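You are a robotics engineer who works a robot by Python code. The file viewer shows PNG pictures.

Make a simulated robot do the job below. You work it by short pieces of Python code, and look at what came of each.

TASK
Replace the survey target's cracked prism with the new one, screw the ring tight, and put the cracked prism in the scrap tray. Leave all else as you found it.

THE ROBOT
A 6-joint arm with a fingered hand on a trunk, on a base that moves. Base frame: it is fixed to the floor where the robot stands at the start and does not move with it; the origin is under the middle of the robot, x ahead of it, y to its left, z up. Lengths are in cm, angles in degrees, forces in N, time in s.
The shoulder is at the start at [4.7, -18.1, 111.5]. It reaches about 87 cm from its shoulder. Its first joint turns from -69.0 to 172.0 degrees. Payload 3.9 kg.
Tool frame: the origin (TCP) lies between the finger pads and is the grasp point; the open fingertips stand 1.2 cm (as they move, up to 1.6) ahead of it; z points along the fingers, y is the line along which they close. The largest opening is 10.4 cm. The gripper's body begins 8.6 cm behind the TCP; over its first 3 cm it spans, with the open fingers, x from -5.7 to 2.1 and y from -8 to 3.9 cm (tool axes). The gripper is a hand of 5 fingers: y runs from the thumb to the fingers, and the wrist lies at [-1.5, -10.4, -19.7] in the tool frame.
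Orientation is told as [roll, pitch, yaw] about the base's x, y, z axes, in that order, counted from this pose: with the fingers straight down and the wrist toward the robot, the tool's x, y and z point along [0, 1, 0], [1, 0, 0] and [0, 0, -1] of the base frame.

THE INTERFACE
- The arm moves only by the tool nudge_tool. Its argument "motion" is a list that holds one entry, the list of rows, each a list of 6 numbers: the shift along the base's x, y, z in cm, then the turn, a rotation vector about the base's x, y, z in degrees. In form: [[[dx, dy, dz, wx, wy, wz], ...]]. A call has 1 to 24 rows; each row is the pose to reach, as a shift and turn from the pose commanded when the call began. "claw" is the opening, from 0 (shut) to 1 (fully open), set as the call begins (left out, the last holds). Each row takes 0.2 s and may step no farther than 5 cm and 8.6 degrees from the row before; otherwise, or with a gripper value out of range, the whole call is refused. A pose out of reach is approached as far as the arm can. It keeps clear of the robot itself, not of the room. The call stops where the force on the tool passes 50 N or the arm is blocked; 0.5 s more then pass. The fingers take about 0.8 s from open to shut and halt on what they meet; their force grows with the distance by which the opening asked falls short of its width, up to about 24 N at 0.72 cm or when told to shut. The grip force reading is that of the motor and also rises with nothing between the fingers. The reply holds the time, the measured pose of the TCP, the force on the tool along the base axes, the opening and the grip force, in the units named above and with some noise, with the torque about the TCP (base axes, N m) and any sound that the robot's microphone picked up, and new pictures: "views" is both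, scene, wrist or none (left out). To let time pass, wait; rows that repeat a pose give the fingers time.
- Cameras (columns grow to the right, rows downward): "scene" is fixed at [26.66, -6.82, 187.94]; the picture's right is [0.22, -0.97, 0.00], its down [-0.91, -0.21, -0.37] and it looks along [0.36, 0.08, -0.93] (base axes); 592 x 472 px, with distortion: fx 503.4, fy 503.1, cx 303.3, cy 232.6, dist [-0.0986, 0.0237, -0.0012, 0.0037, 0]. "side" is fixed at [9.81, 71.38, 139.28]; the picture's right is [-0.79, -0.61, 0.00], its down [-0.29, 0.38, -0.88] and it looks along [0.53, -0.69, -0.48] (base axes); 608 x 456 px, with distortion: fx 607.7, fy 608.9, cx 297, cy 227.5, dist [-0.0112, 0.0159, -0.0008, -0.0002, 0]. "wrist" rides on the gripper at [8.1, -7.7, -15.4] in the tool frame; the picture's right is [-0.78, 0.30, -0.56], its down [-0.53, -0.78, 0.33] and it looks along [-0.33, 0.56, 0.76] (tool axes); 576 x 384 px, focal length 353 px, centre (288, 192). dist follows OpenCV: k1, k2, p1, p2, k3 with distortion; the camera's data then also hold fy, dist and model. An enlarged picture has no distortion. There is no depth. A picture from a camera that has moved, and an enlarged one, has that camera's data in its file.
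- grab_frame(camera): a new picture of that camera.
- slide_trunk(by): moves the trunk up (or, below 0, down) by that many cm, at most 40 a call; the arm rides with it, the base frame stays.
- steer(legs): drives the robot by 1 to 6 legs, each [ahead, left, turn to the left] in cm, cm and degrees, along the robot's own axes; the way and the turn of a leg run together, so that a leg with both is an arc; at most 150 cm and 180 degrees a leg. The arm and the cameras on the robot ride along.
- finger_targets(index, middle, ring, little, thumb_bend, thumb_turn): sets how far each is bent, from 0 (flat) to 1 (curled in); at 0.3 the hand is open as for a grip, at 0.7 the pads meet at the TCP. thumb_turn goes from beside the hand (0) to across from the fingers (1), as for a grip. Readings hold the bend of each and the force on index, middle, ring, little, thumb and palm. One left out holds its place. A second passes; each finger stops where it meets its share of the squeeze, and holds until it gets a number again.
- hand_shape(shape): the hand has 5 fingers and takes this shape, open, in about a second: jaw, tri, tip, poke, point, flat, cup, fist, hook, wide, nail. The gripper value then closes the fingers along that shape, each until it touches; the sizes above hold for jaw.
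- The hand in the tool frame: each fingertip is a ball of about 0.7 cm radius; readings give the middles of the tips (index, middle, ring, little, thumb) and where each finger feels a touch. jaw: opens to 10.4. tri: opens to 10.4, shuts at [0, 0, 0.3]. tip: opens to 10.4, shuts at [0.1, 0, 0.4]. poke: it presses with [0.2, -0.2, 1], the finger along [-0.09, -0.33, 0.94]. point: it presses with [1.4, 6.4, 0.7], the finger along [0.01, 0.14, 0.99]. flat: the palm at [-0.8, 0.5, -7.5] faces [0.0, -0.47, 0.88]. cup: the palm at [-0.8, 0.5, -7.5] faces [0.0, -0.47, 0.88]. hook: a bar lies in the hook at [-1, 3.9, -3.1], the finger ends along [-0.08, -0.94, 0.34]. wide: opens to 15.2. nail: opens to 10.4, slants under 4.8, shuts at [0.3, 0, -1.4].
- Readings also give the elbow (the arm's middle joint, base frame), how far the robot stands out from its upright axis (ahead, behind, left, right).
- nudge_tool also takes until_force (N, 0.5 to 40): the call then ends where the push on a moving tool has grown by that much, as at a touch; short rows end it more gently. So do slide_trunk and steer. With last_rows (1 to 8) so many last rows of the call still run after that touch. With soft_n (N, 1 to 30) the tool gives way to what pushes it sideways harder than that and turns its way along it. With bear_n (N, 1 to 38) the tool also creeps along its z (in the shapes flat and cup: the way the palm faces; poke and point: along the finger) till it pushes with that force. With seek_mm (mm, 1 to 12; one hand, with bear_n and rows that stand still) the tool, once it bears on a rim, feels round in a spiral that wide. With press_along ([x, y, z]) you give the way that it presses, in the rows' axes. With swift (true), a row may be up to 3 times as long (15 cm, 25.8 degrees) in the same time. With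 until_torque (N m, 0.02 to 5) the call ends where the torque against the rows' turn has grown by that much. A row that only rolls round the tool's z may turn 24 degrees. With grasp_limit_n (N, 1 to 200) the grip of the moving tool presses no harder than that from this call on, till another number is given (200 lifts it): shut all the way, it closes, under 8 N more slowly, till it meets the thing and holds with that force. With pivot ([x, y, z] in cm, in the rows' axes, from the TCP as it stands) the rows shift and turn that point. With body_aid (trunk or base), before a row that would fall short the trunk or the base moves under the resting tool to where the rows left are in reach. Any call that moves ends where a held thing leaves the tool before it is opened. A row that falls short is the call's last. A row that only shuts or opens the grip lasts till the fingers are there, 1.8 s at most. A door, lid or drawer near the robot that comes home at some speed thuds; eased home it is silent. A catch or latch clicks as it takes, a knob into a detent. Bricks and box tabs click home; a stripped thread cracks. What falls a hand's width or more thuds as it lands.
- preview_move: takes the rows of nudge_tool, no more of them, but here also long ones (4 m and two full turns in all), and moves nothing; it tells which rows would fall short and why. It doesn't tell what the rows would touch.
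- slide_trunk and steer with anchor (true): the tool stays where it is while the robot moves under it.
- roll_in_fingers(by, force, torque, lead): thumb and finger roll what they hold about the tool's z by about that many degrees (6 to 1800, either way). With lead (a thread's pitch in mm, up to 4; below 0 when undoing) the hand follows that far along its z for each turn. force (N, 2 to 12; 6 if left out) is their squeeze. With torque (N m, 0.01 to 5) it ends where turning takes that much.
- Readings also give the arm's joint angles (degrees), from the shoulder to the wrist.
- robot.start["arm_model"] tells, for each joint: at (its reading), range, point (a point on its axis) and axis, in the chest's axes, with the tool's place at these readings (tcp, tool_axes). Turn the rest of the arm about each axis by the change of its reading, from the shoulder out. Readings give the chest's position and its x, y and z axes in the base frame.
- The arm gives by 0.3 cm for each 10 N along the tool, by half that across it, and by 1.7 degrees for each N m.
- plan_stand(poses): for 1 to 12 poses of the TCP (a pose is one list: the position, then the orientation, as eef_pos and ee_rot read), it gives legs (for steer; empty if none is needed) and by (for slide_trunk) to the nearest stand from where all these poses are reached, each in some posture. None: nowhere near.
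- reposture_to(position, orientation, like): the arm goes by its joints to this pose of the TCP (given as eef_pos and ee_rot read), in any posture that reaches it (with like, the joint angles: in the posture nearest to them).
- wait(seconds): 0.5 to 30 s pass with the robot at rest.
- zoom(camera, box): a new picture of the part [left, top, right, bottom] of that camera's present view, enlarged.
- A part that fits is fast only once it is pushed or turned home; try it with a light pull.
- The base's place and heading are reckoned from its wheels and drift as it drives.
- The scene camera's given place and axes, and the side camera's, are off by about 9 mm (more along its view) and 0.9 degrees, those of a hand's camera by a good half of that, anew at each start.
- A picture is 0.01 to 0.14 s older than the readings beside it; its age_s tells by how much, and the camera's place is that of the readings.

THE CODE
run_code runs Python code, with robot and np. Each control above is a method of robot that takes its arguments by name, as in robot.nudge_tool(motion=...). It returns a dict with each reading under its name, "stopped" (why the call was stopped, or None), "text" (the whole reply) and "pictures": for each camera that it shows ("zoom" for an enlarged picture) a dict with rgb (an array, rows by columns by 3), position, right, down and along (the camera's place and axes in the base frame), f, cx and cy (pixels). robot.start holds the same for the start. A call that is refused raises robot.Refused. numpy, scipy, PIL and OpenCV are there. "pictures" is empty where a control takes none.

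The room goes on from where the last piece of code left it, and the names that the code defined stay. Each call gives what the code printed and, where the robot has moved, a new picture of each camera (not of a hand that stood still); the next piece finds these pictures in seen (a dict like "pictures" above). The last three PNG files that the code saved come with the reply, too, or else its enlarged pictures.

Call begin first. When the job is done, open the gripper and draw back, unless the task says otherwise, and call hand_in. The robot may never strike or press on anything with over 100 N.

Request:
begin()

```text
The code runs in /workdir/runs/start0.
time: 0.0
eef_pos: [45.37, -38.36, 106.48]
ee_rot: [0.1, 0.0, 0.1]
force: [0.4, -0.2, 0.2]
moment: [0.03, -0.02, -0.01]
finger_gap: 10.4
gripper_force: 0.0
shape: jaw
bend: [0.3, 0.3, 0.3, 0.3, 0.3, 0.97]
finger forces: [0.1, 0.1, 0.1, 0.0, 0.0, 0.0]
fingertips: [[0.52, 5.75, 0.32], [-1.12, 5.92, 0.42], [-2.84, 5.89, 0.05], [-4.27, 5.71, -1.91], [0.02, -5.91, 0.18]]
joint angles: [47.4, 66.0, 0.0, 126.1, 71.3, -105.8, 33.8]
elbow: [15.76, -48.37, 102.88]
trunk travel left (down, up): [-22.5, 23.2]
robot x, y, heading: [-0.27, 0.11, -0.1]
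stands out: [52.9, 32.0, 29.2, 56.7]
chest position: [0.94, -0.44, 111.96]
chest axes: [[0.9898, 0.0005, -0.1427], [0.0, 1.0, 0.0037], [0.1427, -0.0036, 0.9898]]
at 0 s; pictures: scene, wrist, side
```

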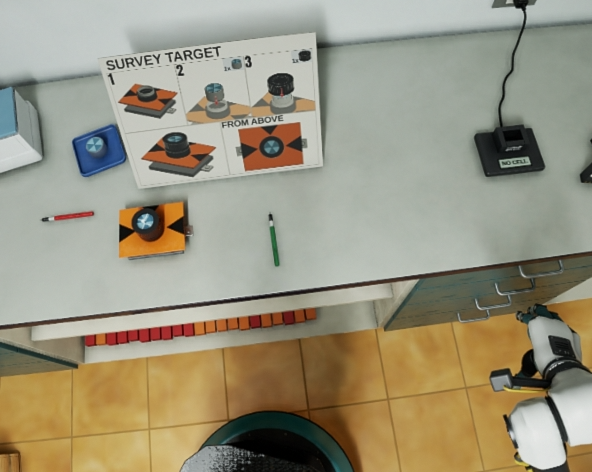

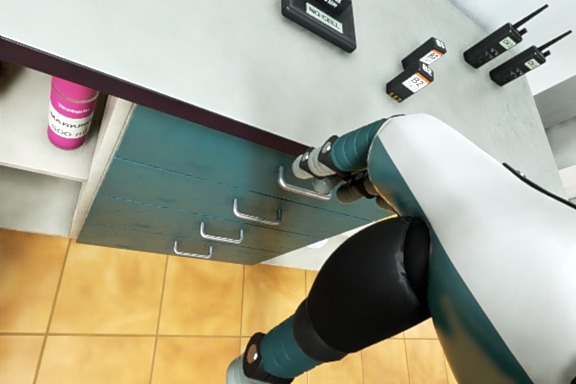

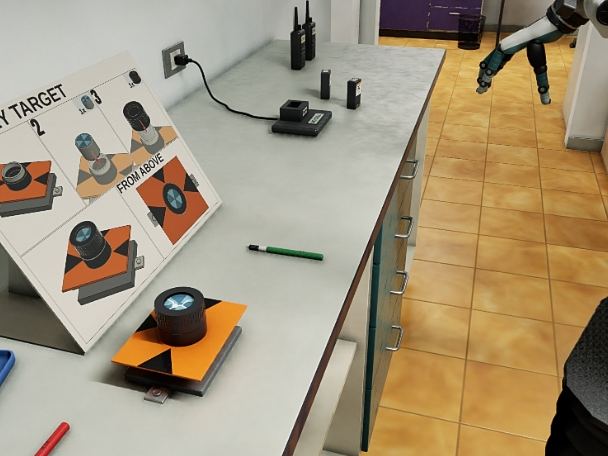

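```python
from PIL import Image
import json
def save(p,name):
    Image.fromarray(np.asarray(p['rgb']).astype(np.uint8)).save(name)
print({k:(v if k not in('pictures','text') else None) for k,v in robot.start.items()})
z=robot.zoom(camera='scene',box=[90,20,340,200]); save(z['pictures']['zoom'],'a.png')
z=robot.zoom(camera='scene',box=[100,180,210,270]); save(z['pictures']['zoom'],'b.png')
z=robot.zoom(camera='scene',box=[0,70,150,190]); save(z['pictures']['zoom'],'c.png')
print({k:v for k,v in z['pictures']['zoom'].items() if k!='rgb'})
```

```text
{'stopped': None, 'text': None, 'time': 0.0, 'eef_pos': [45.37, -38.36, 106.48], 'ee_rot': [0.1, 0.0, 0.1], 'force': [0.4, -0.2, 0.2], 'moment': [0.03, -0.02, -0.01], 'finger_gap': 10.4, 'gripper_force': 0.0, 'shape': 'jaw', 'bend': [0.3, 0.3, 0.3, 0.3, 0.3, 0.97], 'finger forces': [0.1, 0.1, 0.1, 0.0, 0.0, 0.0], 'fingertips': [[0.52, 5.75, 0.32], [-1.12, 5.92, 0.42], [-2.84, 5.89, 0.05], [-4.27, 5.71, -1.91], [0.02, -5.91, 0.18]], 'joint angles': [47.4, 66.0, 0.0, 126.1, 71.3, -105.8, 33.8], 'elbow': [15.76, -48.37, 102.88], 'trunk travel left (down, up)': [-22.5, 23.2], 'robot x, y, heading': [-0.27, 0.11, -0.1], 'stands out': [52.9, 32.0, 29.2, 56.7], 'chest position': [0.94, -0.44, 111.96], 'chest axes': [[0.9898, 0.0005, -0.1427], [0.0, 1.0, 0.0037], [0.1427, -0.0036, 0.9898]], 'pictures': None, 'arm_model': {'at': [47.38, 65.96, 0.0, 126.07, 71.35, -105.84, 33.84], 'range': [[-66.0, 170.0], [-23.0, 147.0], [0.0, 0.0], [2.0, 144.0], [-164.0, 164.0], [-115.0, 115.0], [-172.0, 172.0]], 'point': [[3.83, -10.75, 0.13], [3.82, -17.72, 0.16], [6.8, -26.8, -2.55], [15.76, -47.97, -6.65], [21.26, -44.94, 1.32], [31.31, -38.92, 19.36], [35.21, -38.95, 15.49]], 'axis': [[-0.0005, -1.0, 0.0036], [-0.6762, -0.0023, -0.7368], [0.0,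 0.0, 0.0], [-0.6731, -0.4048, 0.619], [0.3701, 0.5402, 0.7558], [0.3914, -0.8285, 0.4005], [0.7095, -0.0055, -0.7046]], 'slides': [False, False, False, False, False, False, False], 'tcp': [44.46, -37.55, 1.32], 'tool_axes': [[0.0013, 1.0, -0.0065], [0.9898, -0.0003, 0.1426], [0.1426, -0.0066, -0.9898]]}}
{'position': array([ 26.66,  -6.82, 187.94]), 'right': array([ 0.2224, -0.975 ,  0.    ]), 'down': array([-0.907 , -0.2069, -0.3668]), 'along': array([ 0.3576,  0.0815, -0.9303]), 'f': 1812.1, 'cx': 1151.2, 'cy': 622.7, 'age_s': 0.086}
at 0 s; pictures: a.png, b.png, c.png
```

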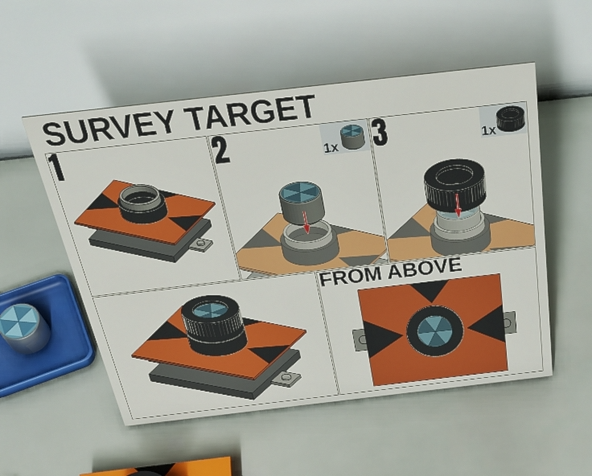

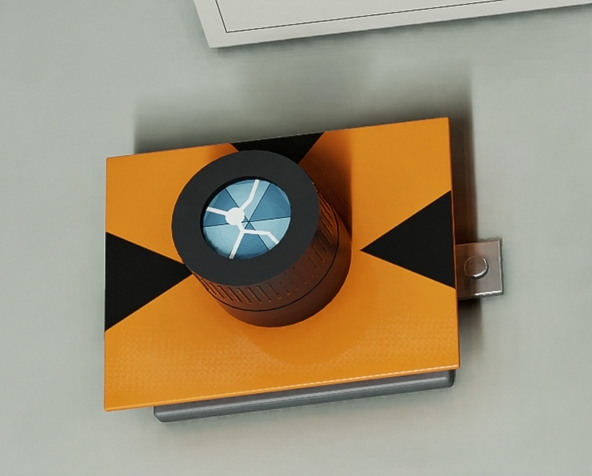

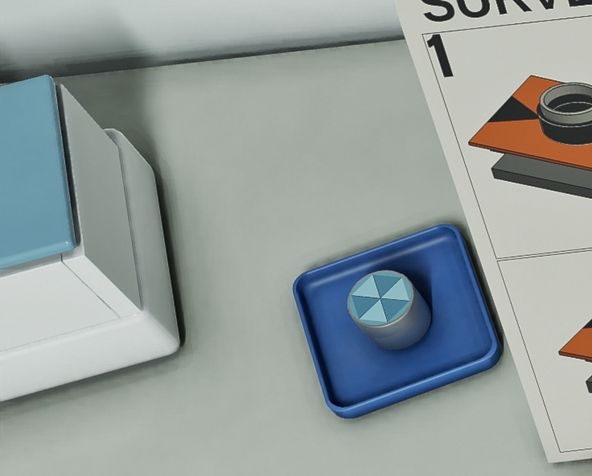

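```python
z=robot.zoom(camera='side',box=[90,260,270,410]); save(z['pictures']['zoom'],'a.png')
z=robot.zoom(camera='side',box=[0,40,240,360]); save(z['pictures']['zoom'],'b.png')
z=robot.zoom(camera='side',box=[230,0,460,170]); save(z['pictures']['zoom'],'c.png')
```

```text
at 0 s; pictures: a.png, b.png, c.png
```

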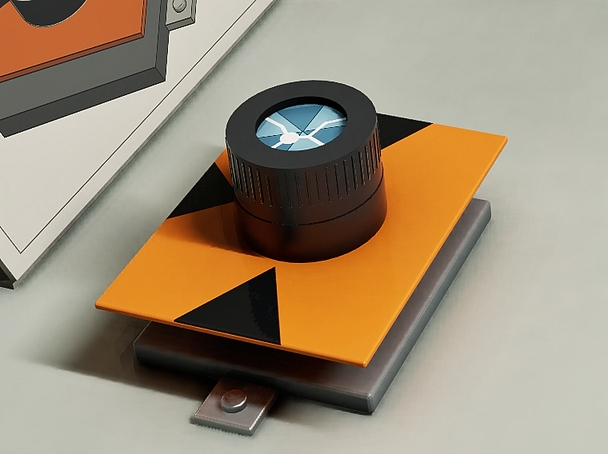

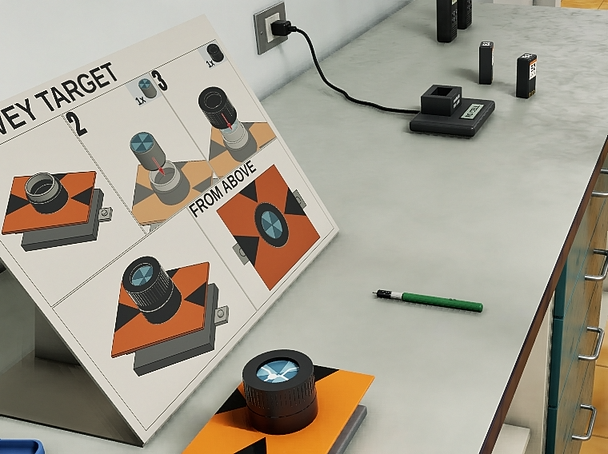

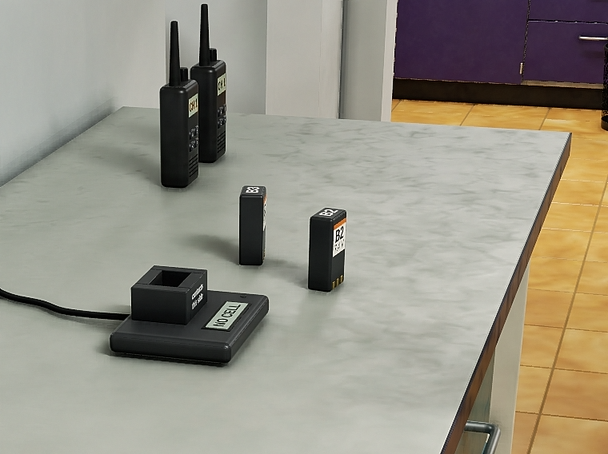

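```python
import cv2
from scipy.spatial.transform import Rotation as Rot
P0=robot.start['pictures']
for c in P0: print(c,{k:v for k,v in P0[c].items() if k!='rgb'})
def ray(p,u,v):
    f=p['f']; fy=p.get('fy',f)
    if p.get('dist') is not None:
        K=np.array([[f,0,p['cx']],[0,fy,p['cy']],[0,0,1.]])
        x,y=cv2.undistortPoints(np.array([[[u,v]]],float),K,np.array(p['dist'],float))[0,0]
    else:
        x=(u-p['cx'])/f; y=(v-p['cy'])/fy
    d=np.array(p['along'])+x*np.array(p['right'])+y*np.array(p['down'])
    return np.array(p['position'],float),d/np.linalg.norm(d)
def tri(*rays):
    A=np.zeros((3,3));b=np.zeros(3)
    for o,d in rays:
        M=np.eye(3)-np.outer(d,d);A+=M;b+=M@o
    x=np.linalg.solve(A,b)
    return x,[round(float(np.linalg.norm(np.cross(x-o,d))),2) for o,d in rays]
def onz(p,u,v,z):
    o,d=ray(p,u,v); return o+d*(z-o[2])/d[2]
def proj(p,X):
    X=np.atleast_2d(np.array(X,float))-np.array(p['position'])
    x=X@np.array(p['right']);y=X@np.array(p['down']);z=X@np.array(p['along'])
    x=x/z;y=y/z
    if p.get('dist') is not None:
        k1,k2,p1,p2,k3=p['dist'];r2=x*x+y*y
        s=1+k1*r2+k2*r2*r2+k3*r2**3
        x,y=x*s+2*p1*x*y+p2*(r2+2*x*x),y*s+p1*(r2+2*y*y)+2*p2*x*y
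    return np.stack([p['f']*x+p['cx'],p.get('fy',p['f'])*y+p['cy']],1)
zs=robot.zoom(camera='scene',box=[100,180,210,270])['pictures']['zoom']
zd=robot.zoom(camera='side',box=[90,260,270,410])['pictures']['zoom']
for n,a,b in [('ringtop',(246,217),(302,120)),('plate NL',(105,409),(366,364)),('plate FL',(107,157),(96,305)),('plate NR',(459,366),(507,136))]:
    print(n,tri(ray(zs,*a),ray(zd,*b)))
print('pen green near',tri(ray(P0['scene'],277,265),ray(P0['side'],323,258)))
print('pen green far',tri(ray(P0['scene'],270,214),ray(P0['side'],248,247)))
print('pen red',tri(ray(P0['scene'],94,213),ray(P0['side'],67,425)))
print('card',tri(ray(P0['scene'],138,188),ray(P0['side'],85,353)),tri(ray(P0['scene'],323,166),ray(P0['side'],222,203)),tri(ray(P0['scene'],316,32),ray(P0['side'],128,50)))
```

```text
scene {'position': array([ 26.66,  -6.82, 187.94]), 'right': array([ 0.2224, -0.975 ,  0.    ]), 'down': array([-0.907 , -0.2069, -0.3668]), 'along': array([ 0.3576,  0.0815, -0.9303]), 'f': 503.4, 'cx': 303.3, 'cy': 232.6, 'fy': 503.1, 'dist': array([-0.0986,  0.0237, -0.0012,  0.0037,  0.    ]), 'model': 'radial', 'age_s': 0.086}
wrist {'position': array([ 37.57, -30.19, 121.82]), 'right': array([ 0.2969, -0.777 ,  0.5551]), 'down': array([-0.7795, -0.5329, -0.3292]), 'along': array([ 0.5516, -0.335 , -0.7639]), 'f': 353.4, 'cx': 288.0, 'cy': 192.0, 'age_s': 0.023}
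side {'position': array([  9.81,  71.38, 139.28]), 'right': array([-0.793 , -0.6092,  0.    ]), 'down': array([-0.294 ,  0.3828, -0.8758]), 'along': array([ 0.5335, -0.6945, -0.4827]), 'f': 607.7, 'cx': 297.0, 'cy': 227.5, 'fy': 608.9, 'dist': array([-0.0112,  0.0159, -0.0008, -0.0002,  0.    ]), 'model': 'radial', 'age_s': 0.104}
ringtop (array([57.28853784, 32.63414842, 96.47272899]), [0.09, 0.09])
plate NL (array([49.82770297, 37.28149292, 91.4493407 ]), [0.14, 0.14])
plate FL (array([60.24945794, 41.22809812, 91.34030392]), [0.09, 0.09])
plate NR (array([54.42171983, 24.17606469, 92.17173522]), [0.09, 0.09])
pen green near (array([55.9082311 ,  5.30267529, 89.68300599]), [0.37, 0.37])
pen green far (array([67.08879009,  9.69256755, 89.51361883]), [0.01, 0.01])
pen red (array([59.5069132 , 48.50897197, 87.53356122]), [0.08, 0.08])
card (array([67.25914561, 40.44664285, 88.3172038 ]), [0.1, 0.1]) (array([80.93241132,  1.10288523, 89.72386303]), [0.08, 0.08]) (array([ 94.61518481,   6.53646612, 115.86781925]), [0.59, 0.59])
at 0 s; pictures: 008_zoom.png, 009_zoom.png
```

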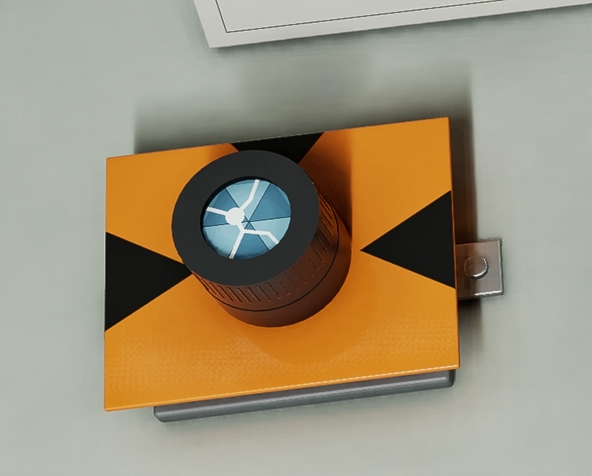

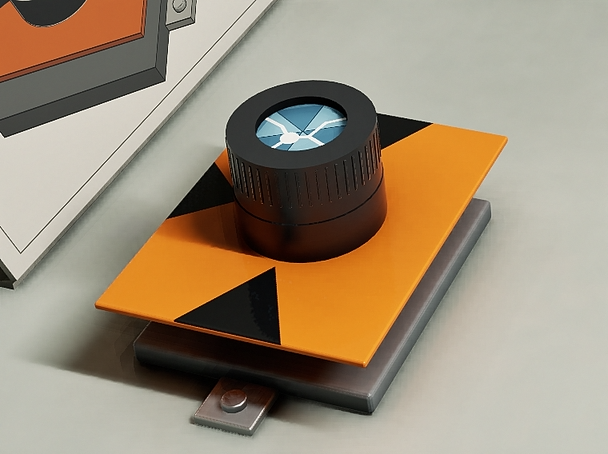

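```python
S=P0['scene']
for uv in [(0,327),(300,293),(590,253)]: print('edge',onz(S,*uv,88.5))
for uv in [(0,97),(330,46),(590,23)]: print('back',onz(S,*uv,88.5))
print('new prism top',onz(S,96,145,91),'tray',onz(S,73,139,88.5),onz(S,116,125,88.5),onz(S,127,162,88.5),onz(S,84,177,88.5))
print('white thing',onz(S,44,157,88))
print('card top left',onz(S,98,57,114.5))
z=robot.zoom(camera='scene',box=[0,330,180,472]); save(z['pictures']['zoom'],'a.png')
z=robot.zoom(camera='scene',box=[0,270,420,472]); save(z['pictures']['zoom'],'b.png')
for yaw in [-30,0,19,45,60,90,120]:
    r=robot.plan_stand(poses=[[57.3,32.6,96,0,0,yaw],[57.3,32.6,108,0,0,yaw],[67,48,90,0,0,yaw]])
    print(yaw,r['text'])
```

```text
edge [30.49046732 58.32809995 88.5       ]
edge [51.86938995 -0.38385905 88.5       ]
edge [ 73.90041098 -59.02586765  88.5       ]
back [83.47161083 84.25730909 88.5       ]
back [115.72217512   6.64532988  88.5       ]
back [140.44726747 -59.12255367  88.5       ]
new prism top [74.29114366 52.54345523 91.        ] tray [75.89468845 60.26154199 88.5       ] [81.71532058 51.37800125 88.5       ] [72.81301824 45.12295222 88.5       ] [67.00102942 53.6252274  88.5       ]
white thing [70.07206412 65.64179402 88.        ]
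card top left [ 80.92324344  45.34295311 114.5       ]
-30 legs: [[0.0, 22.5, 0.0], [0.0, 0.0, 60.0]]
by: 0.0
0 legs: [[0.0, 37.5, 0.0], [0.0, 0.0, 30.0]]
by: 0.0
19 legs: [[0.0, 15.0, 0.0], [0.0, 0.0, 60.0]]
by: 0.0
45 legs: [[7.5, 7.5, 0.0], [0.0, 0.0, 60.0]]
by: 0.0
60 legs: [[7.5, 37.5, 0.0], [0.0, 0.0, 15.0]]
by: 0.0
90 legs: [[7.5, 30.0, 0.0], [0.0, 0.0, 30.0]]
by: 0.0
120 legs: [[15.0, 7.5, 0.0], [0.0, 0.0, 60.0]]
by: -10.0
at 0 s; pictures: scene, wrist, side, a.png, b.png
```

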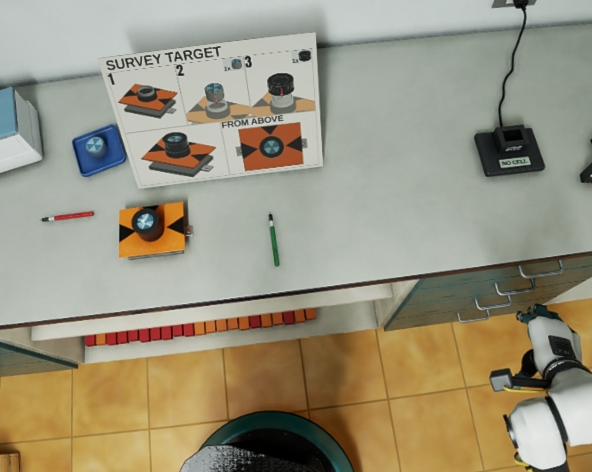

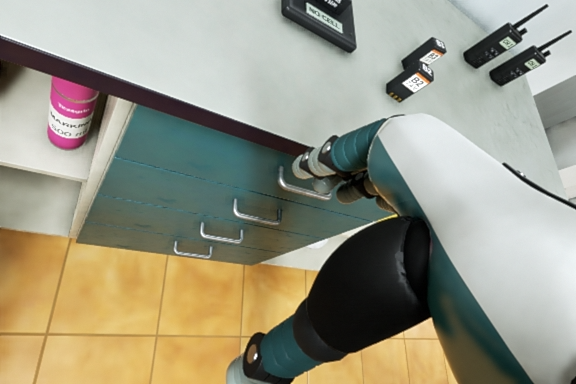

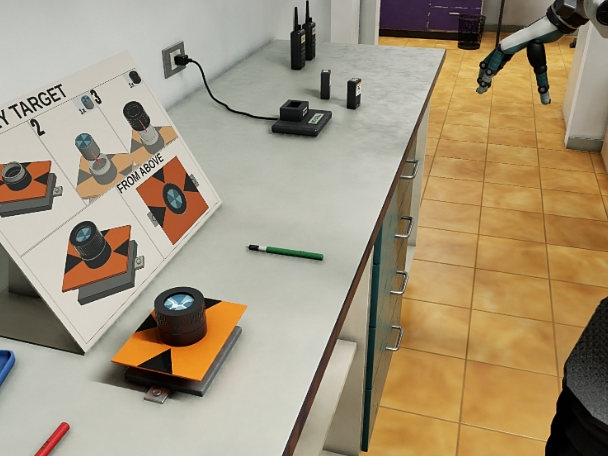

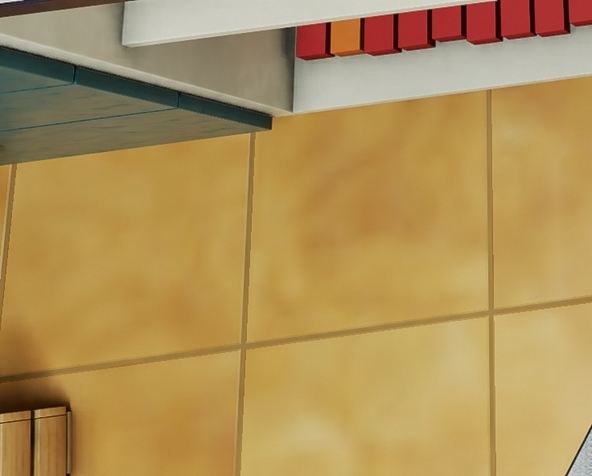

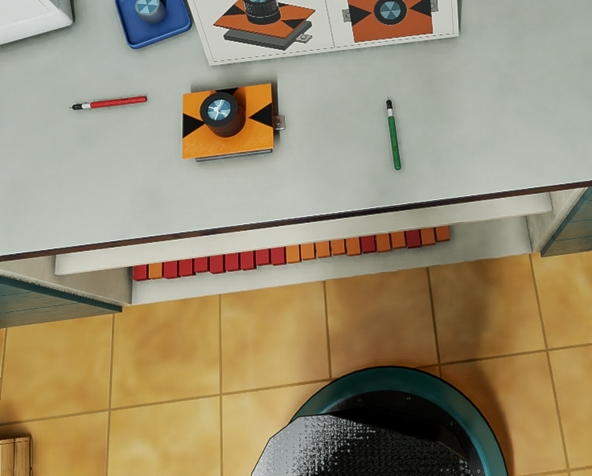

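```python
def show(r,keys=('time','eef_pos','ee_rot','force','moment','finger_gap','gripper_force','finger forces','joint angles','robot x, y, heading','stopped')):
    print({k:r.get(k) for k in keys})
r=robot.slide_trunk(by=15); show(r)
r=robot.steer(legs=[[0,0,20.3]]); print(r['text'])
print({k:v for k,v in r['pictures']['scene'].items() if k!='rgb'})
```

```text
{'time': 2.4, 'eef_pos': [45.13, -38.42, 121.31], 'ee_rot': [0.1, -0.3, 0.0], 'force': [-0.1, -0.4, 0.2], 'moment': [-0.01, 0.0, -0.04], 'finger_gap': 10.4, 'gripper_force': 0.1, 'finger forces': [0.1, 0.0, 0.0, 0.0, 0.1, 0.0], 'joint angles': [46.4, 50.2, 0.0, 120.1, 57.7, -116.0, 25.2], 'robot x, y, heading': [-0.27, 0.11, -0.1], 'stopped': None}
time: 4.1
eef_pos: [55.53, -21.08, 121.45]
ee_rot: [0.1, -0.2, 19.7]
force: [-0.4, 0.1, -0.1]
moment: [-0.02, -0.01, 0.0]
finger_gap: 10.36
gripper_force: 0.0
shape: jaw
bend: [0.3, 0.3, 0.3, 0.3, 0.3, 0.97]
finger forces: [0.1, 0.0, 0.1, 0.0, 0.0, 0.0]
fingertips: [[0.52, 5.75, 0.32], [-1.12, 5.92, 0.42], [-2.84, 5.89, 0.05], [-4.27, 5.71, -1.91], [0.02, -5.91, 0.18]]
joint angles: [46.9, 49.8, 0.0, 119.9, 57.5, -116.6, 25.0]
elbow: [31.93, -34.8, 114.17]
trunk travel left (down, up): [-37.3, 8.4]
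robot x, y, heading: [-0.55, -0.04, 19.2]
stands out: [52.8, 31.9, 28.8, 51.7]
chest position: [-2.01, -1.24, 127.05]
chest axes: [[0.9422, 0.3345, -0.0204], [-0.3345, 0.9424, 0.0037], [0.0205, 0.0034, 0.9998]]
{'position': array([ 26.65,  -6.82, 187.94]), 'right': array([ 0.2224, -0.975 ,  0.    ]), 'down': array([-0.907 , -0.2069, -0.3668]), 'along': array([ 0.3576,  0.0815, -0.9303]), 'f': 503.4, 'cx': 303.3, 'cy': 232.6, 'fy': 503.1, 'dist': array([-0.0986,  0.0237, -0.0012,  0.0037,  0.    ]), 'model': 'radial', 'age_s': 0.126}
at 4 s; pictures: scene, wrist, side
```

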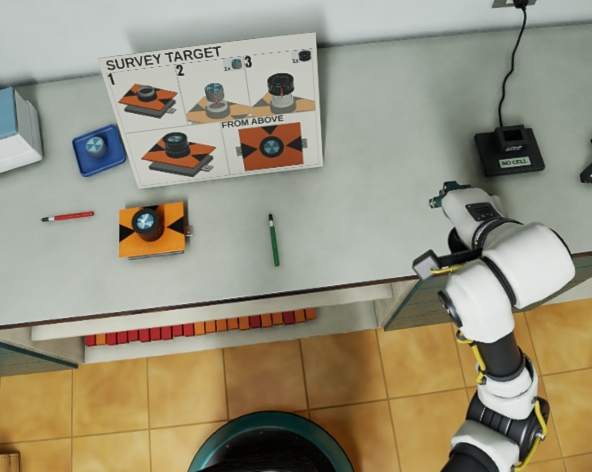

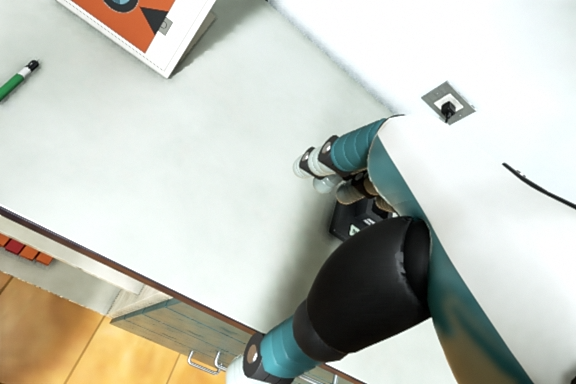

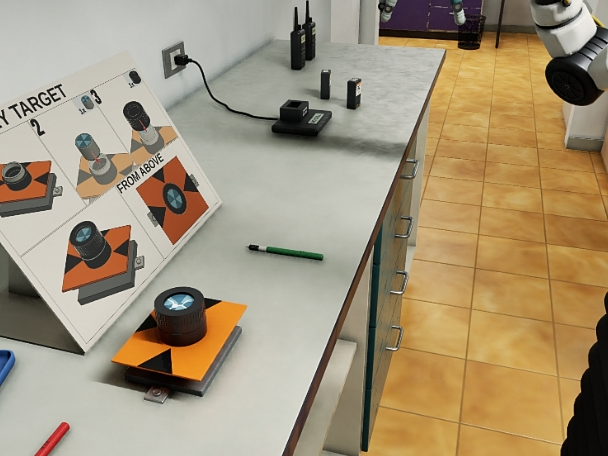

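```python
R0=np.array([[0,1,0],[1,0,0],[0,0,-1.]]).T
def Rof(rpy): return Rot.from_euler('xyz',rpy,degrees=True).as_matrix()@R0
def rpy_of(R): return Rot.from_matrix(R@R0.T).as_euler('xyz',degrees=True)
last=r
def state():
    global last
    last=robot.wait(seconds=0.5); return last
def rows_to(pos,rpy,cur=None,step=4.0,astep=7.0):
    cur=cur or last
    p0=np.array(cur['eef_pos']);Ra=Rof(cur['ee_rot'])
    d=np.array(pos,float)-p0
    w=Rot.from_matrix(Rof(rpy)@Ra.T).as_rotvec(degrees=True) if rpy is not None else np.zeros(3)
    n=int(max(1,np.ceil(np.linalg.norm(d)/step),np.ceil(np.linalg.norm(w)/astep)))
    return [list(map(float,np.r_[d*(i+1)/n,w*(i+1)/n])) for i in range(n)]
def goto(pos,rpy=None,step=4.0,astep=7.0,**kw):
    global last
    for k in range(6):
        rows=rows_to(pos,rpy,step=step,astep=astep)
        more=len(rows)>24
        last=robot.nudge_tool(motion=[rows[:24]],**kw)
        if last['stopped']: print('STOP',last['stopped']); break
        if not more: break
    return last
def rel(d,w=(0,0,0),n=None,step=3.0,astep=7.0,hold=0,**kw):
    global last
    d=np.array(d,float);w=np.array(w,float)
    n=n or int(max(1,np.ceil(np.linalg.norm(d)/step),np.ceil(np.linalg.norm(w)/astep)))
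    rows=[list(map(float,np.r_[d*(i+1)/n,w*(i+1)/n])) for i in range(n)]
    rows+= [rows[-1]]*hold
    last=robot.nudge_tool(motion=[rows],**kw)
    if last['stopped']: print('STOP',last['stopped'])
    return last
last=robot.steer(legs=[[0,0,55]]); show(last)
w1=robot.grab_frame(camera='wrist')['pictures']['wrist']; save(w1,'a.png')
rows=rows_to([42,38,121],[0,0,125]); print(robot.preview_move(motion=[rows])['text'])
```

```text
{'time': 7.1, 'eef_pos': [50.6, 31.07, 121.37], 'ee_rot': [0.1, -0.2, 71.8], 'force': [0.1, 0.1, -1.0], 'moment': [-0.03, 0.0, 0.0], 'finger_gap': 10.36, 'gripper_force': 0.1, 'finger forces': [0.1, 0.1, 0.0, 0.0, 0.1, 0.0], 'joint angles': [46.9, 49.8, 0.0, 119.9, 57.5, -116.6, 25.0], 'robot x, y, heading': [0.15, 0.12, 71.9], 'stopped': None}
would fall short: row 4, 5, 6, 7, 8 (row 4: joint 5 at its end (1 is at the shoulder); short by 0.8 cm and 3.0 degrees; another posture of the arm reaches the last pose; with body_aid the robot looks for a place from which the rows are in reach)
fingertips at the last pose, as now bent (base frame): [[38.0, 42.4, 121.0], [39.3, 43.4, 120.9], [40.7, 44.4, 121.3], [42.0, 45.1, 123.2], [45.2, 33.1, 121.0]]
at 7 s; pictures: scene, wrist, side, a.png
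```

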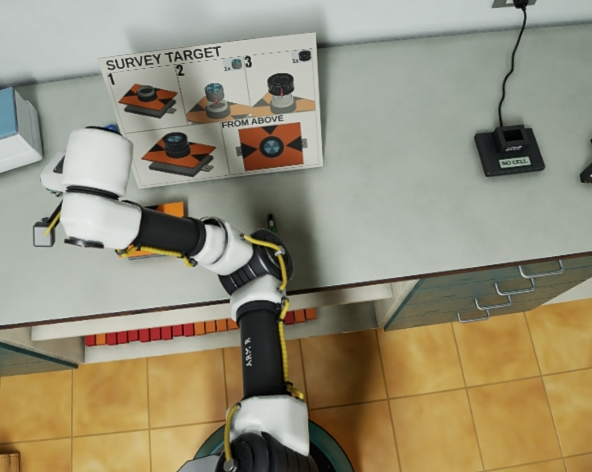

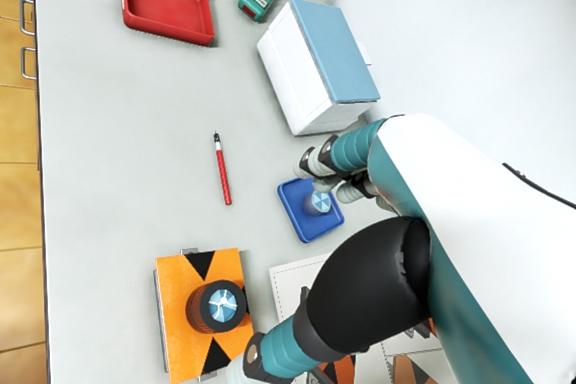

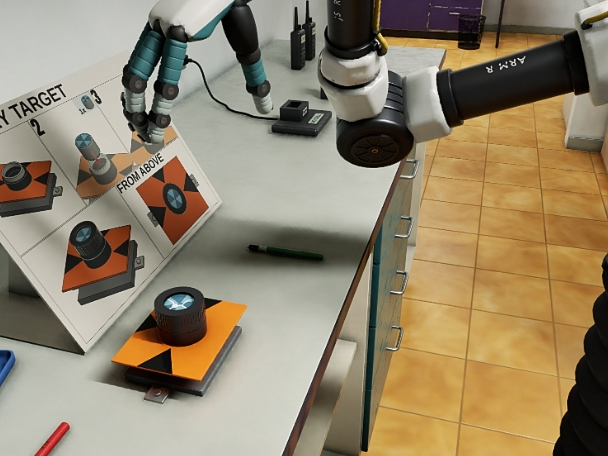

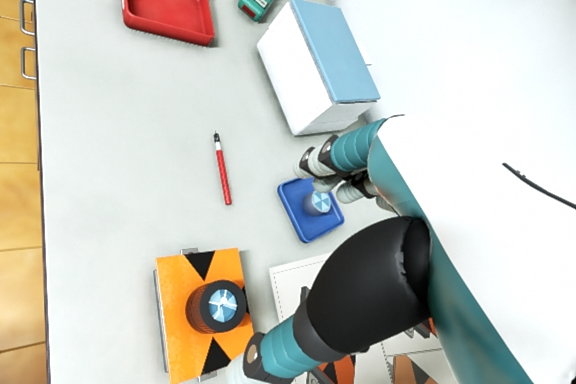

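```python
wA=seen['wrist']
zA=robot.zoom(camera='wrist',box=[140,230,290,384])['pictures']['zoom']; save(zA,'a.png')
zA2=robot.zoom(camera='wrist',box=[260,165,380,245])['pictures']['zoom']; save(zA2,'b.png')
last=robot.steer(legs=[[0,0,30]]); show(last)
```

```text
{'time': 9.1, 'eef_pos': [29.26, 51.56, 121.38], 'ee_rot': [0.1, -0.2, 100.8], 'force': [-0.1, -0.4, -0.6], 'moment': [0.0, 0.04, -0.02], 'finger_gap': 10.36, 'gripper_force': 0.1, 'finger forces': [0.0, 0.0, 0.0, 0.1, 0.1, 0.0], 'joint angles': [46.9, 49.9, 0.0, 119.9, 57.5, -116.6, 25.1], 'robot x, y, heading': [-0.29, 0.12, 100.8], 'stopped': None}
at 9 s; pictures: scene, wrist, side, a.png, b.png
```

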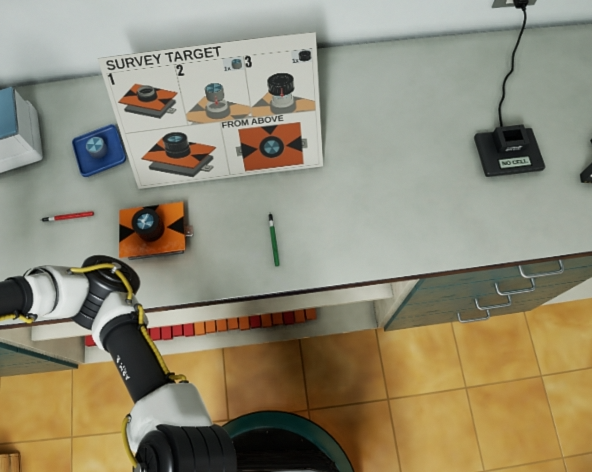

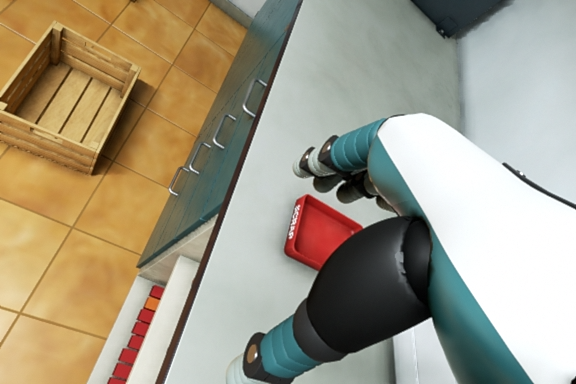

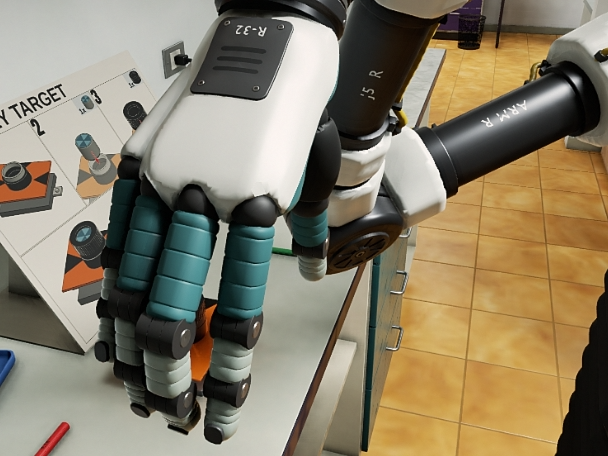

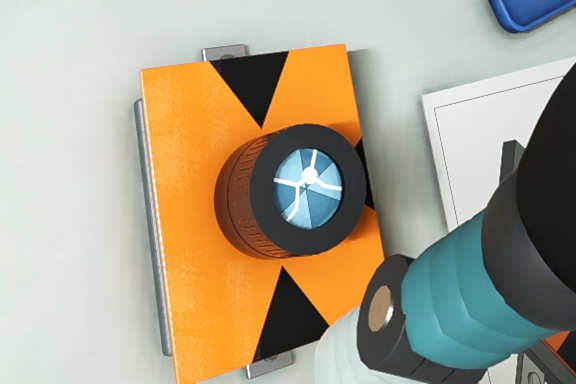

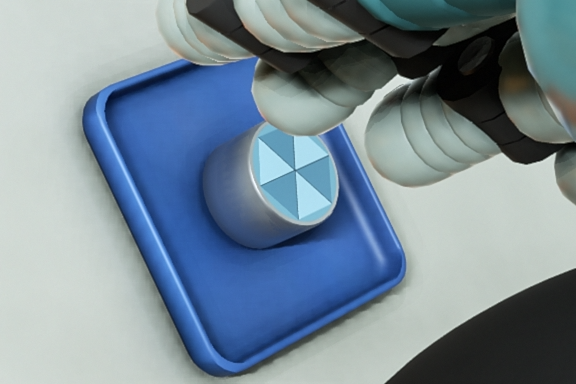

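```python
wB=seen['wrist']
n_=np.array([np.cos(np.radians(20.3)),np.sin(np.radians(20.3)),0]);t_=np.array([-n_[1],n_[0],0])
def nt(p): return np.round([p@n_,p@t_,p[2]],1)
for uv in [(300,196),(285,252),(362,227)]: p=onz(wB,*uv,90.5);print('scrap B',p,nt(p))
for uv in [(123,22),(213,42)]: p=onz(wA,*uv,90.5);print('scrap A',p,nt(p))
for uv in [(92,174),(0,140)]: p=onz(wB,*uv,0);print('crate bottom',p,nt(p))
for uv in [(96,151),(140,68),(53,20)]: p=onz(wB,*uv,22);print('crate top',p,nt(p))
print('ring',tri(ray(zA,308,189),ray(zs,246,217),ray(zd,302,120)))
zc=robot.zoom(camera='scene',box=[60,115,140,185])['pictures']['zoom']; save(zc,'a.png')
z=robot.zoom(camera='wrist',box=[260,180,400,280])['pictures']['zoom']; save(z,'b.png')
print(nt(np.array([57.3,32.6,96])),nt(np.array([74.3,52.5,91])))
```

```text
scrap B [38.66292829 81.1311188  90.5       ] [64.4 62.7 90.5]
scrap B [41.47395721 70.5287461  90.5       ] [63.4 51.8 90.5]
scrap B [52.85166449 86.27678127 90.5       ] [79.5 62.6 90.5]
scrap A [39.18276209 71.757672   90.5       ] [61.6 53.7 90.5]
scrap A [53.23673627 76.7524984  90.5       ] [76.6 53.5 90.5]
crate bottom [-3.78957883 95.32617768  0.        ] [29.5 90.7  0. ]
crate bottom [-30.49321481  84.42410626   0.        ] [ 0.7 89.8  0. ]
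crate top [-4.13810572 93.44698611 22.        ] [28.5 89.1 22. ]
crate top [-17.80700354 129.63884554  22.        ] [ 28.3 127.8  22. ]
crate top [-45.54025844 119.37780955  22.        ] [ -1.3 127.8  22. ]
ring (array([57.71577495, 32.17396616, 96.32079008]), [0.79, 0.66, 0.24])
[65.1 10.7 96. ] [87.9 23.5 91. ]
at 9 s; pictures: a.png, b.png
```

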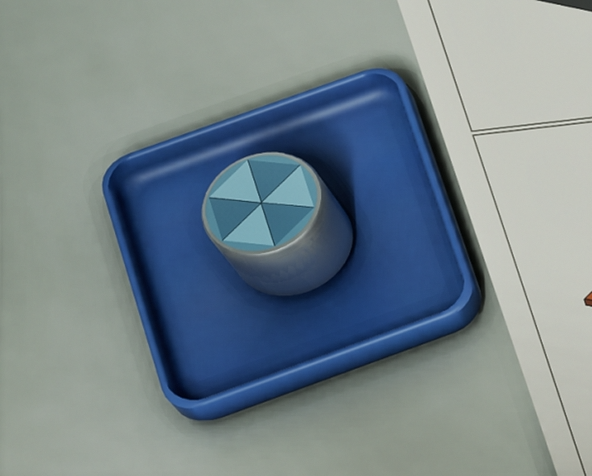

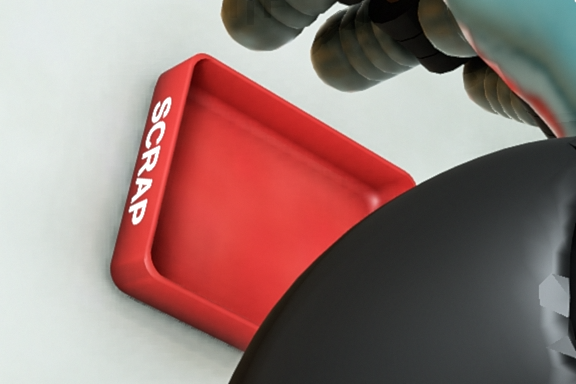

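```python
from scipy.optimize import least_squares
AM=robot.start['arm_model']
at=np.array(AM['at']);pts=np.array(AM['point']);axs=np.array(AM['axis']);rng=np.array(AM['range'])
T0R=np.array(AM['tool_axes']).T;T0p=np.array(AM['tcp'])
act=[0,1,3,4,5,6]
def fk(q):
    R=np.eye(3);p=np.zeros(3);J=[]
    for i in range(7):
        J.append(R@pts[i]+p)
        if i==2: continue
        Ri=Rot.from_rotvec(axs[i]/np.linalg.norm(axs[i])*np.radians(q[i]-at[i])).as_matrix()
        p=p+R@(pts[i]-Ri@pts[i]);R=R@Ri
    return R@T0p+p,R@T0R,J
def chest(r): return np.array(r['chest position']),np.array(r['chest axes']).T
cp,cR=chest(last);p,R,J=fk(last['joint angles']);print(cp+cR@p,rpy_of(cR@R),last['eef_pos'],last['ee_rot'],cp+cR@J[3],last['elbow'])
def ik(pos,Rw,cp,cR,q0):
    pl=cR.T@(np.array(pos)-cp);Rl=cR.T@Rw
    def f(x):
        q=np.zeros(7);q[act]=x;p,R,_=fk(q)
        return np.r_[p-pl,Rot.from_matrix(R@Rl.T).as_rotvec()*30]
    x0=np.clip(np.array(q0)[act],rng[act,0]+.1,rng[act,1]-.1)
    s=least_squares(f,x0,bounds=(rng[act,0],rng[act,1]),max_nfev=40)
    q=np.zeros(7);q[act]=s.x
    return q,np.linalg.norm(s.fun)
def W(n,t,z): return n*n_+t*t_+np.array([0,0,z])
def chest_at(n,t,head,z=127):
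    Rz=Rot.from_euler('z',head,degrees=True).as_matrix()
    return W(n,t,z)+Rz@np.array([-1.8,-0.6,0]),Rz
import time
q0=np.array(last['joint angles'])
t0=time.time()
for (bn,bt,hd) in [(8,35,20),(10,45,20),(10,25,45),(10,35,35)]:
    cp,cR=chest_at(bn,bt,hd)
    print('stand',bn,bt,hd)
    for name,P in [('tgt',W(65,10.7,95)),('tgt+',W(65,10.7,104)),('new',W(88,23.5,91)),('scrap',W(70,58,92))]:
        ok=[]
        q=q0.copy()
        for yaw in range(-60,151,15):
            qq,e=ik(P,Rof([0,0,yaw]),cp,cR,q)
            if e<0.1: ok.append(yaw);q=qq
        print('  ',name,ok)
print(time.time()-t0)
```

```text
[ 28.96702136  51.31479694 121.68701478] [ -0.17802016  -0.25326333 100.71647198] [29.26, 51.56, 121.38] [0.1, -0.2, 100.8] [ 39.19133194  26.60809475 114.24561345] [39.36, 26.64, 114.24]
stand 8 35 20
   tgt [-60, -45, -30, -15, 0, 15, 30, 45, 60, 75, 90, 105]
   tgt+ [-60, -45, -30, -15, 0, 15, 30, 45, 60, 75, 90]
   new []
   scrap []
stand 10 45 20
   tgt [-60, -45, -30, -15, 0, 15, 30, 45, 60, 75, 90, 105]
   tgt+ [-60, -45, -30, -15, 0, 15, 30, 45, 60, 75, 90]
   new []
   scrap []
stand 10 25 45
   tgt [-30, -15, 0, 15, 30, 45, 60, 75, 90, 105, 120, 135]
   tgt+ [15, 30, 45, 60, 75, 90]
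   new [0, 15, 30, 45, 60]
   scrap [75, 90]
stand 10 35 35
   tgt [-60, -45, -30, -15, 0, 15, 30, 45, 60, 75, 90, 105, 120]
   tgt+ [-15, 0, 15, 30, 45, 60, 75, 90, 105]
   new [0]
   scrap [90, 105]
17.670628786087036
at 9 s; pictures: none, as the robot has not moved
```

```python
t0=time.time()
for (bn,bt,hd,z) in [(14,36,35,127),(14,36,45,127),(14,42,35,127),(14,42,35,132),(14,36,45,132)]:
    cp,cR=chest_at(bn,bt,hd,z)
    print('stand',bn,bt,hd,z)
    for name,P,ys in [('tgt',W(65,10.7,95),range(-60,151,15)),('tgt+',W(65,10.7,103),range(-60,151,15)),('new',W(88,23.5,91),range(0,91,15)),('scrap',W(70,58,92),range(30,121,15))]:
        ok=[]
        q=q0.copy()
        for yaw in ys:
            qq,e=ik(P,Rof([0,0,yaw]),cp,cR,q)
            if e<0.1: 
                ok.append(yaw);q=qq
                if yaw==45: q45=(np.round(qq),nt(cp+cR@fk(qq)[2][3]))
        print('  ',name,ok,q45 if 45 in ok else '')
print(time.time()-t0)
```

```text
stand 14 36 35 127
   tgt [-45, -30, -15, 0, 15, 30, 45, 60, 75, 90, 105, 120] (array([-10.,  63.,   0., 123.,  49., -61.,  22.]), array([ 28.4,  -9.6, 111.8]))
   tgt+ [0, 15, 75, 90, 105, 120] 
   new [0, 15, 30, 45, 60] (array([ 50.,  10.,   0.,  52.,  18., -67., -18.]), array([ 48. ,  19.8, 108.4]))
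   scrap [105, 120] 
stand 14 36 45 127
   tgt [-30, -15, 120] 
   tgt+ [-60, -45, -30, 135] 
   new [0, 15, 30, 45, 60, 75] (array([ 38.,  24.,   0.,  67.,  26., -70., -10.]), array([ 48.3,  16.8, 105.3]))
   scrap [75, 90, 105, 120] 
stand 14 42 35 127
   tgt [-45, -30, -15, 0, 75, 105, 120] 
   tgt+ [-15, 90, 105, 120] 
   new [0, 15, 30, 45, 60] (array([ 49.,  17.,   0.,  51.,  24., -67., -22.]), array([ 48.2,  22.1, 108.8]))
   scrap [90, 105, 120] 
stand 14 42 35 132
   tgt [-60, -45, -30, -15, 0, 15, 30, 45, 60, 75, 90, 105, 120, 135] (array([-24.,  74.,   0., 114.,  53., -39.,  21.]), array([ 27.7,  -6.2, 122.7]))
   tgt+ [-30, -15, 0] 
   new [0, 15, 30, 45] (array([ 50.,  16.,   0.,  41.,  25., -58., -26.]), array([ 48.4,  22.7, 114.1]))
   scrap [90, 105, 120] 
stand 14 36 45 132
   tgt [-45, -30, -15, 0, 105, 120, 135, 150] 
   tgt+ [135, 150] 
   new [0, 15, 30, 45, 60, 75] (array([ 37.,  22.,   0.,  60.,  26., -63., -12.]), array([ 47.8,  17.5, 109.7]))
   scrap [60, 75, 90, 105, 120] 
14.176576137542725
at 9 s; pictures: none, as the robot has not moved
```

```python
last=robot.steer(legs=[[0,0,-63]]); show(last)
x,y,h=last['robot x, y, heading']
d=W(12.5,36,0)[:2]-np.array([x,y]);c,s=np.cos(np.radians(h)),np.sin(np.radians(h))
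leg=[float(c*d[0]+s*d[1]),float(-s*d[0]+c*d[1]),0];print(leg)
last=robot.steer(legs=[leg]); print(last['text'])
```

```text
{'time': 12.1, 'eef_pos': [59.14, 0.8, 121.45], 'ee_rot': [0.1, -0.3, 41.2], 'force': [0.9, 0.1, 0.4], 'moment': [0.01, -0.02, 0.02], 'finger_gap': 10.36, 'gripper_force': 0.0, 'finger forces': [0.0, 0.0, 0.0, 0.0, 0.1, 0.0], 'joint angles': [46.9, 49.8, 0.0, 119.9, 57.5, -116.5, 25.1], 'robot x, y, heading': [-0.02, 0.05, 41.4], 'stopped': None}
[24.60374090576688, 29.03563536142897, 0]
time: 15.2
eef_pos: [59.24, 37.96, 121.41]
ee_rot: [0.1, -0.2, 41.1]
force: [-0.3, -0.1, -0.1]
moment: [0.0, -0.02, -0.03]
finger_gap: 10.36
gripper_force: 0.1
shape: jaw
bend: [0.3, 0.3, 0.3, 0.3, 0.3, 0.97]
finger forces: [0.0, 0.1, 0.0, 0.0, 0.0, 0.0]
fingertips: [[0.52, 5.75, 0.32], [-1.12, 5.92, 0.42], [-2.84, 5.89, 0.05], [-4.27, 5.71, -1.91], [0.02, -5.91, 0.18]]
joint angles: [46.9, 49.8, 0.0, 119.8, 57.5, -116.5, 25.0]
elbow: [42.73, 16.99, 114.41]
trunk travel left (down, up): [-37.3, 8.4]
robot x, y, heading: [-0.45, 37.05, 41.0]
stands out: [52.8, 30.7, 28.4, 51.7]
chest position: [-1.84, 35.18, 126.93]
chest axes: [[0.7533, 0.6574, -0.0207], [-0.6574, 0.7535, 0.0037], [0.018, 0.0108, 0.9998]]
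at 15 s; pictures: scene, wrist, side
```

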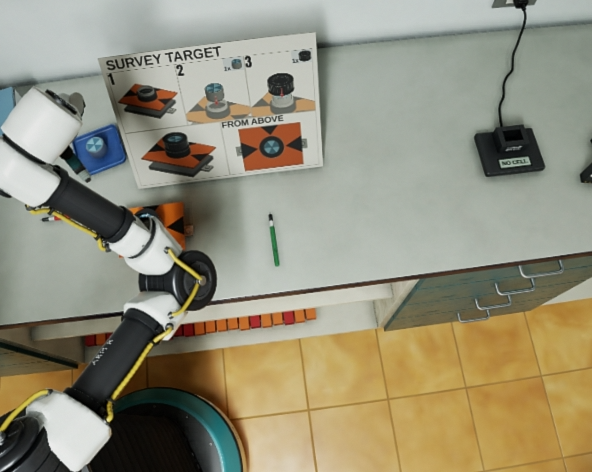

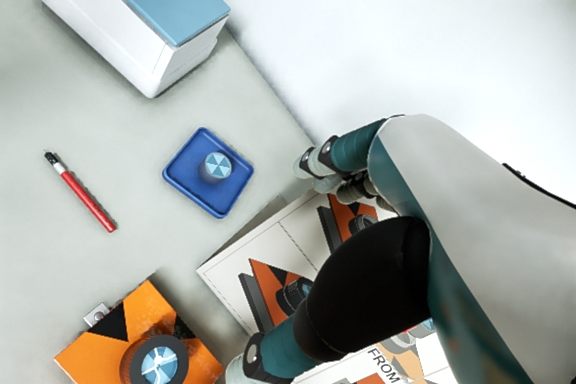

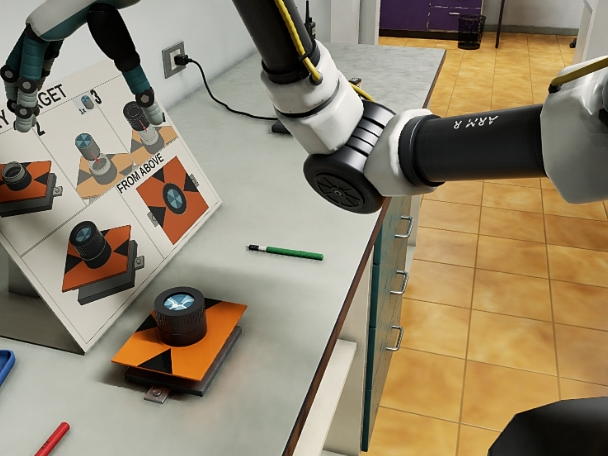

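```python
def pv(*poses):
    cur=dict(last);rows=[]
    p0=np.array(last['eef_pos']);Ra=Rof(last['ee_rot'])
    for pos,rpy in poses:
        w=Rot.from_matrix(Rof(rpy)@Ra.T).as_rotvec(degrees=True)
        rows.append(list(map(float,np.r_[np.array(pos)-p0,w])))
    return robot.preview_move(motion=[rows])['text'].split('fingertips')[0].strip()
T=np.array([57.5,32.4,95])
for yaw in [-40,-20,0,20,60,80,100,120]:
    print(yaw,pv((T+[0,0,10],[0,0,41]),(T,[0,0,41]),(T,[0,0,yaw]),(T+[0,0,8],[0,0,yaw])))
N=np.array([74.3,52.5,91])
for yaw in [20,40,60]: print('new',yaw,pv((N+[0,0,14],[0,0,yaw]),(N,[0,0,yaw])))
Sx=W(70,58,92)
for yaw in [50,70,90]: print('scrap',yaw,pv((Sx+[0,0,10],[0,0,yaw]),(Sx,[0,0,yaw])))
views=[]
def snap(tag=None):
    p=robot.grab_frame(camera='wrist')['pictures']['wrist']
    return p
z=robot.zoom(camera='wrist',box=[155,120,275,200])['pictures']['zoom']; save(z,'a.png'); zN0=(z,dict(last))
```

```text
-40 would fall short: row 1, 2, 3 (row 1: the arm can't take that pose from this posture; short by 11.6 cm and 0.0 degrees; another posture of the arm reaches the last pose; with body_aid the robot looks for a place from which the rows are in reach)
-20 would fall short: row 1, 2, 3 (row 1: the arm can't take that pose from this posture; short by 11.6 cm and 0.0 degrees; another posture of the arm reaches the last pose; with body_aid the robot looks for a place from which the rows are in reach)
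0 would fall short: row 1, 2, 3, 4 (row 1: the arm can't take that pose from this posture; short by 11.6 cm and 0.0 degrees; another posture of the arm reaches the last pose; with body_aid the robot looks for a place from which the rows are in reach)
20 would fall short: row 1, 2, 3, 4 (row 1: the arm can't take that pose from this posture; short by 11.6 cm and 0.0 degrees; the last pose is in reach with the trunk moved by -25.0 cm; with body_aid the robot looks for a place from which the rows are in reach)
60 would fall short: row 1, 2, 3, 4 (row 1: the arm can't take that pose from this posture; short by 11.6 cm and 0.0 degrees; the last pose is in reach with the trunk moved by -30.0 cm; with body_aid the robot looks for a place from which the rows are in reach)
80 would fall short: row 1, 2, 3, 4 (row 1: the arm can't take that pose from this posture; short by 11.6 cm and 0.0 degrees; the last pose is in reach with the trunk moved by 5.0 cm; with body_aid the robot looks for a place from which the rows are in reach)
100 would fall short: row 1, 2, 3, 4 (row 1: the arm can't take that pose from this posture; short by 11.6 cm and 0.0 degrees; another posture of the arm reaches the last pose; with body_aid the robot looks for a place from which the rows are in reach)
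120 would fall short: row 1, 2, 3, 4 (row 1: the arm can't take that pose from this posture; short by 11.6 cm and 0.0 degrees; another posture of the arm reaches the last pose; with body_aid the robot looks for a place from which the rows are in reach)
new 20 would fall short: row 1 (row 1: joint 5 at its end (1 is at the shoulder); short by 25.5 cm and 21.0 degrees; another posture of the arm reaches the last pose; with body_aid the robot looks for a place from which the rows are in reach)
new 40 every row is in reach
new 60 every row is in reach
scrap 50 would fall short: row 1, 2 (row 1: joint 5 at its end (1 is at the shoulder); short by 46.8 cm and 9.0 degrees; no clear posture reaches the last pose from here; it does with the base -7.1 cm ahead and 7.1 to the left; it does with the tool turned by [30.0, 3.0, 0.0] degrees about the base axes; with body_aid the robot looks for a place from which the rows are in reach)
scrap 70 would fall short: row 1, 2 (row 1: joint 5 at its end (1 is at the shoulder); short by 46.1 cm and 28.0 degrees; no clear posture reaches the last pose from here; it does with the base 7.1 cm ahead and 7.1 to the left; it does with the tool turned by [-6.0, 14.0, 0.0] degrees about the base axes; with body_aid the robot looks for a place from which the rows are in reach)
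scrap 90 would fall short: row 1, 2 (row 1: joint 5 at its end (1 is at the shoulder); short by 46.0 cm and 48.0 degrees; another posture of the arm reaches the last pose; with body_aid the robot looks for a place from which the rows are in reach)
at 15 s; pictures: scene, wrist, side, a.png
```

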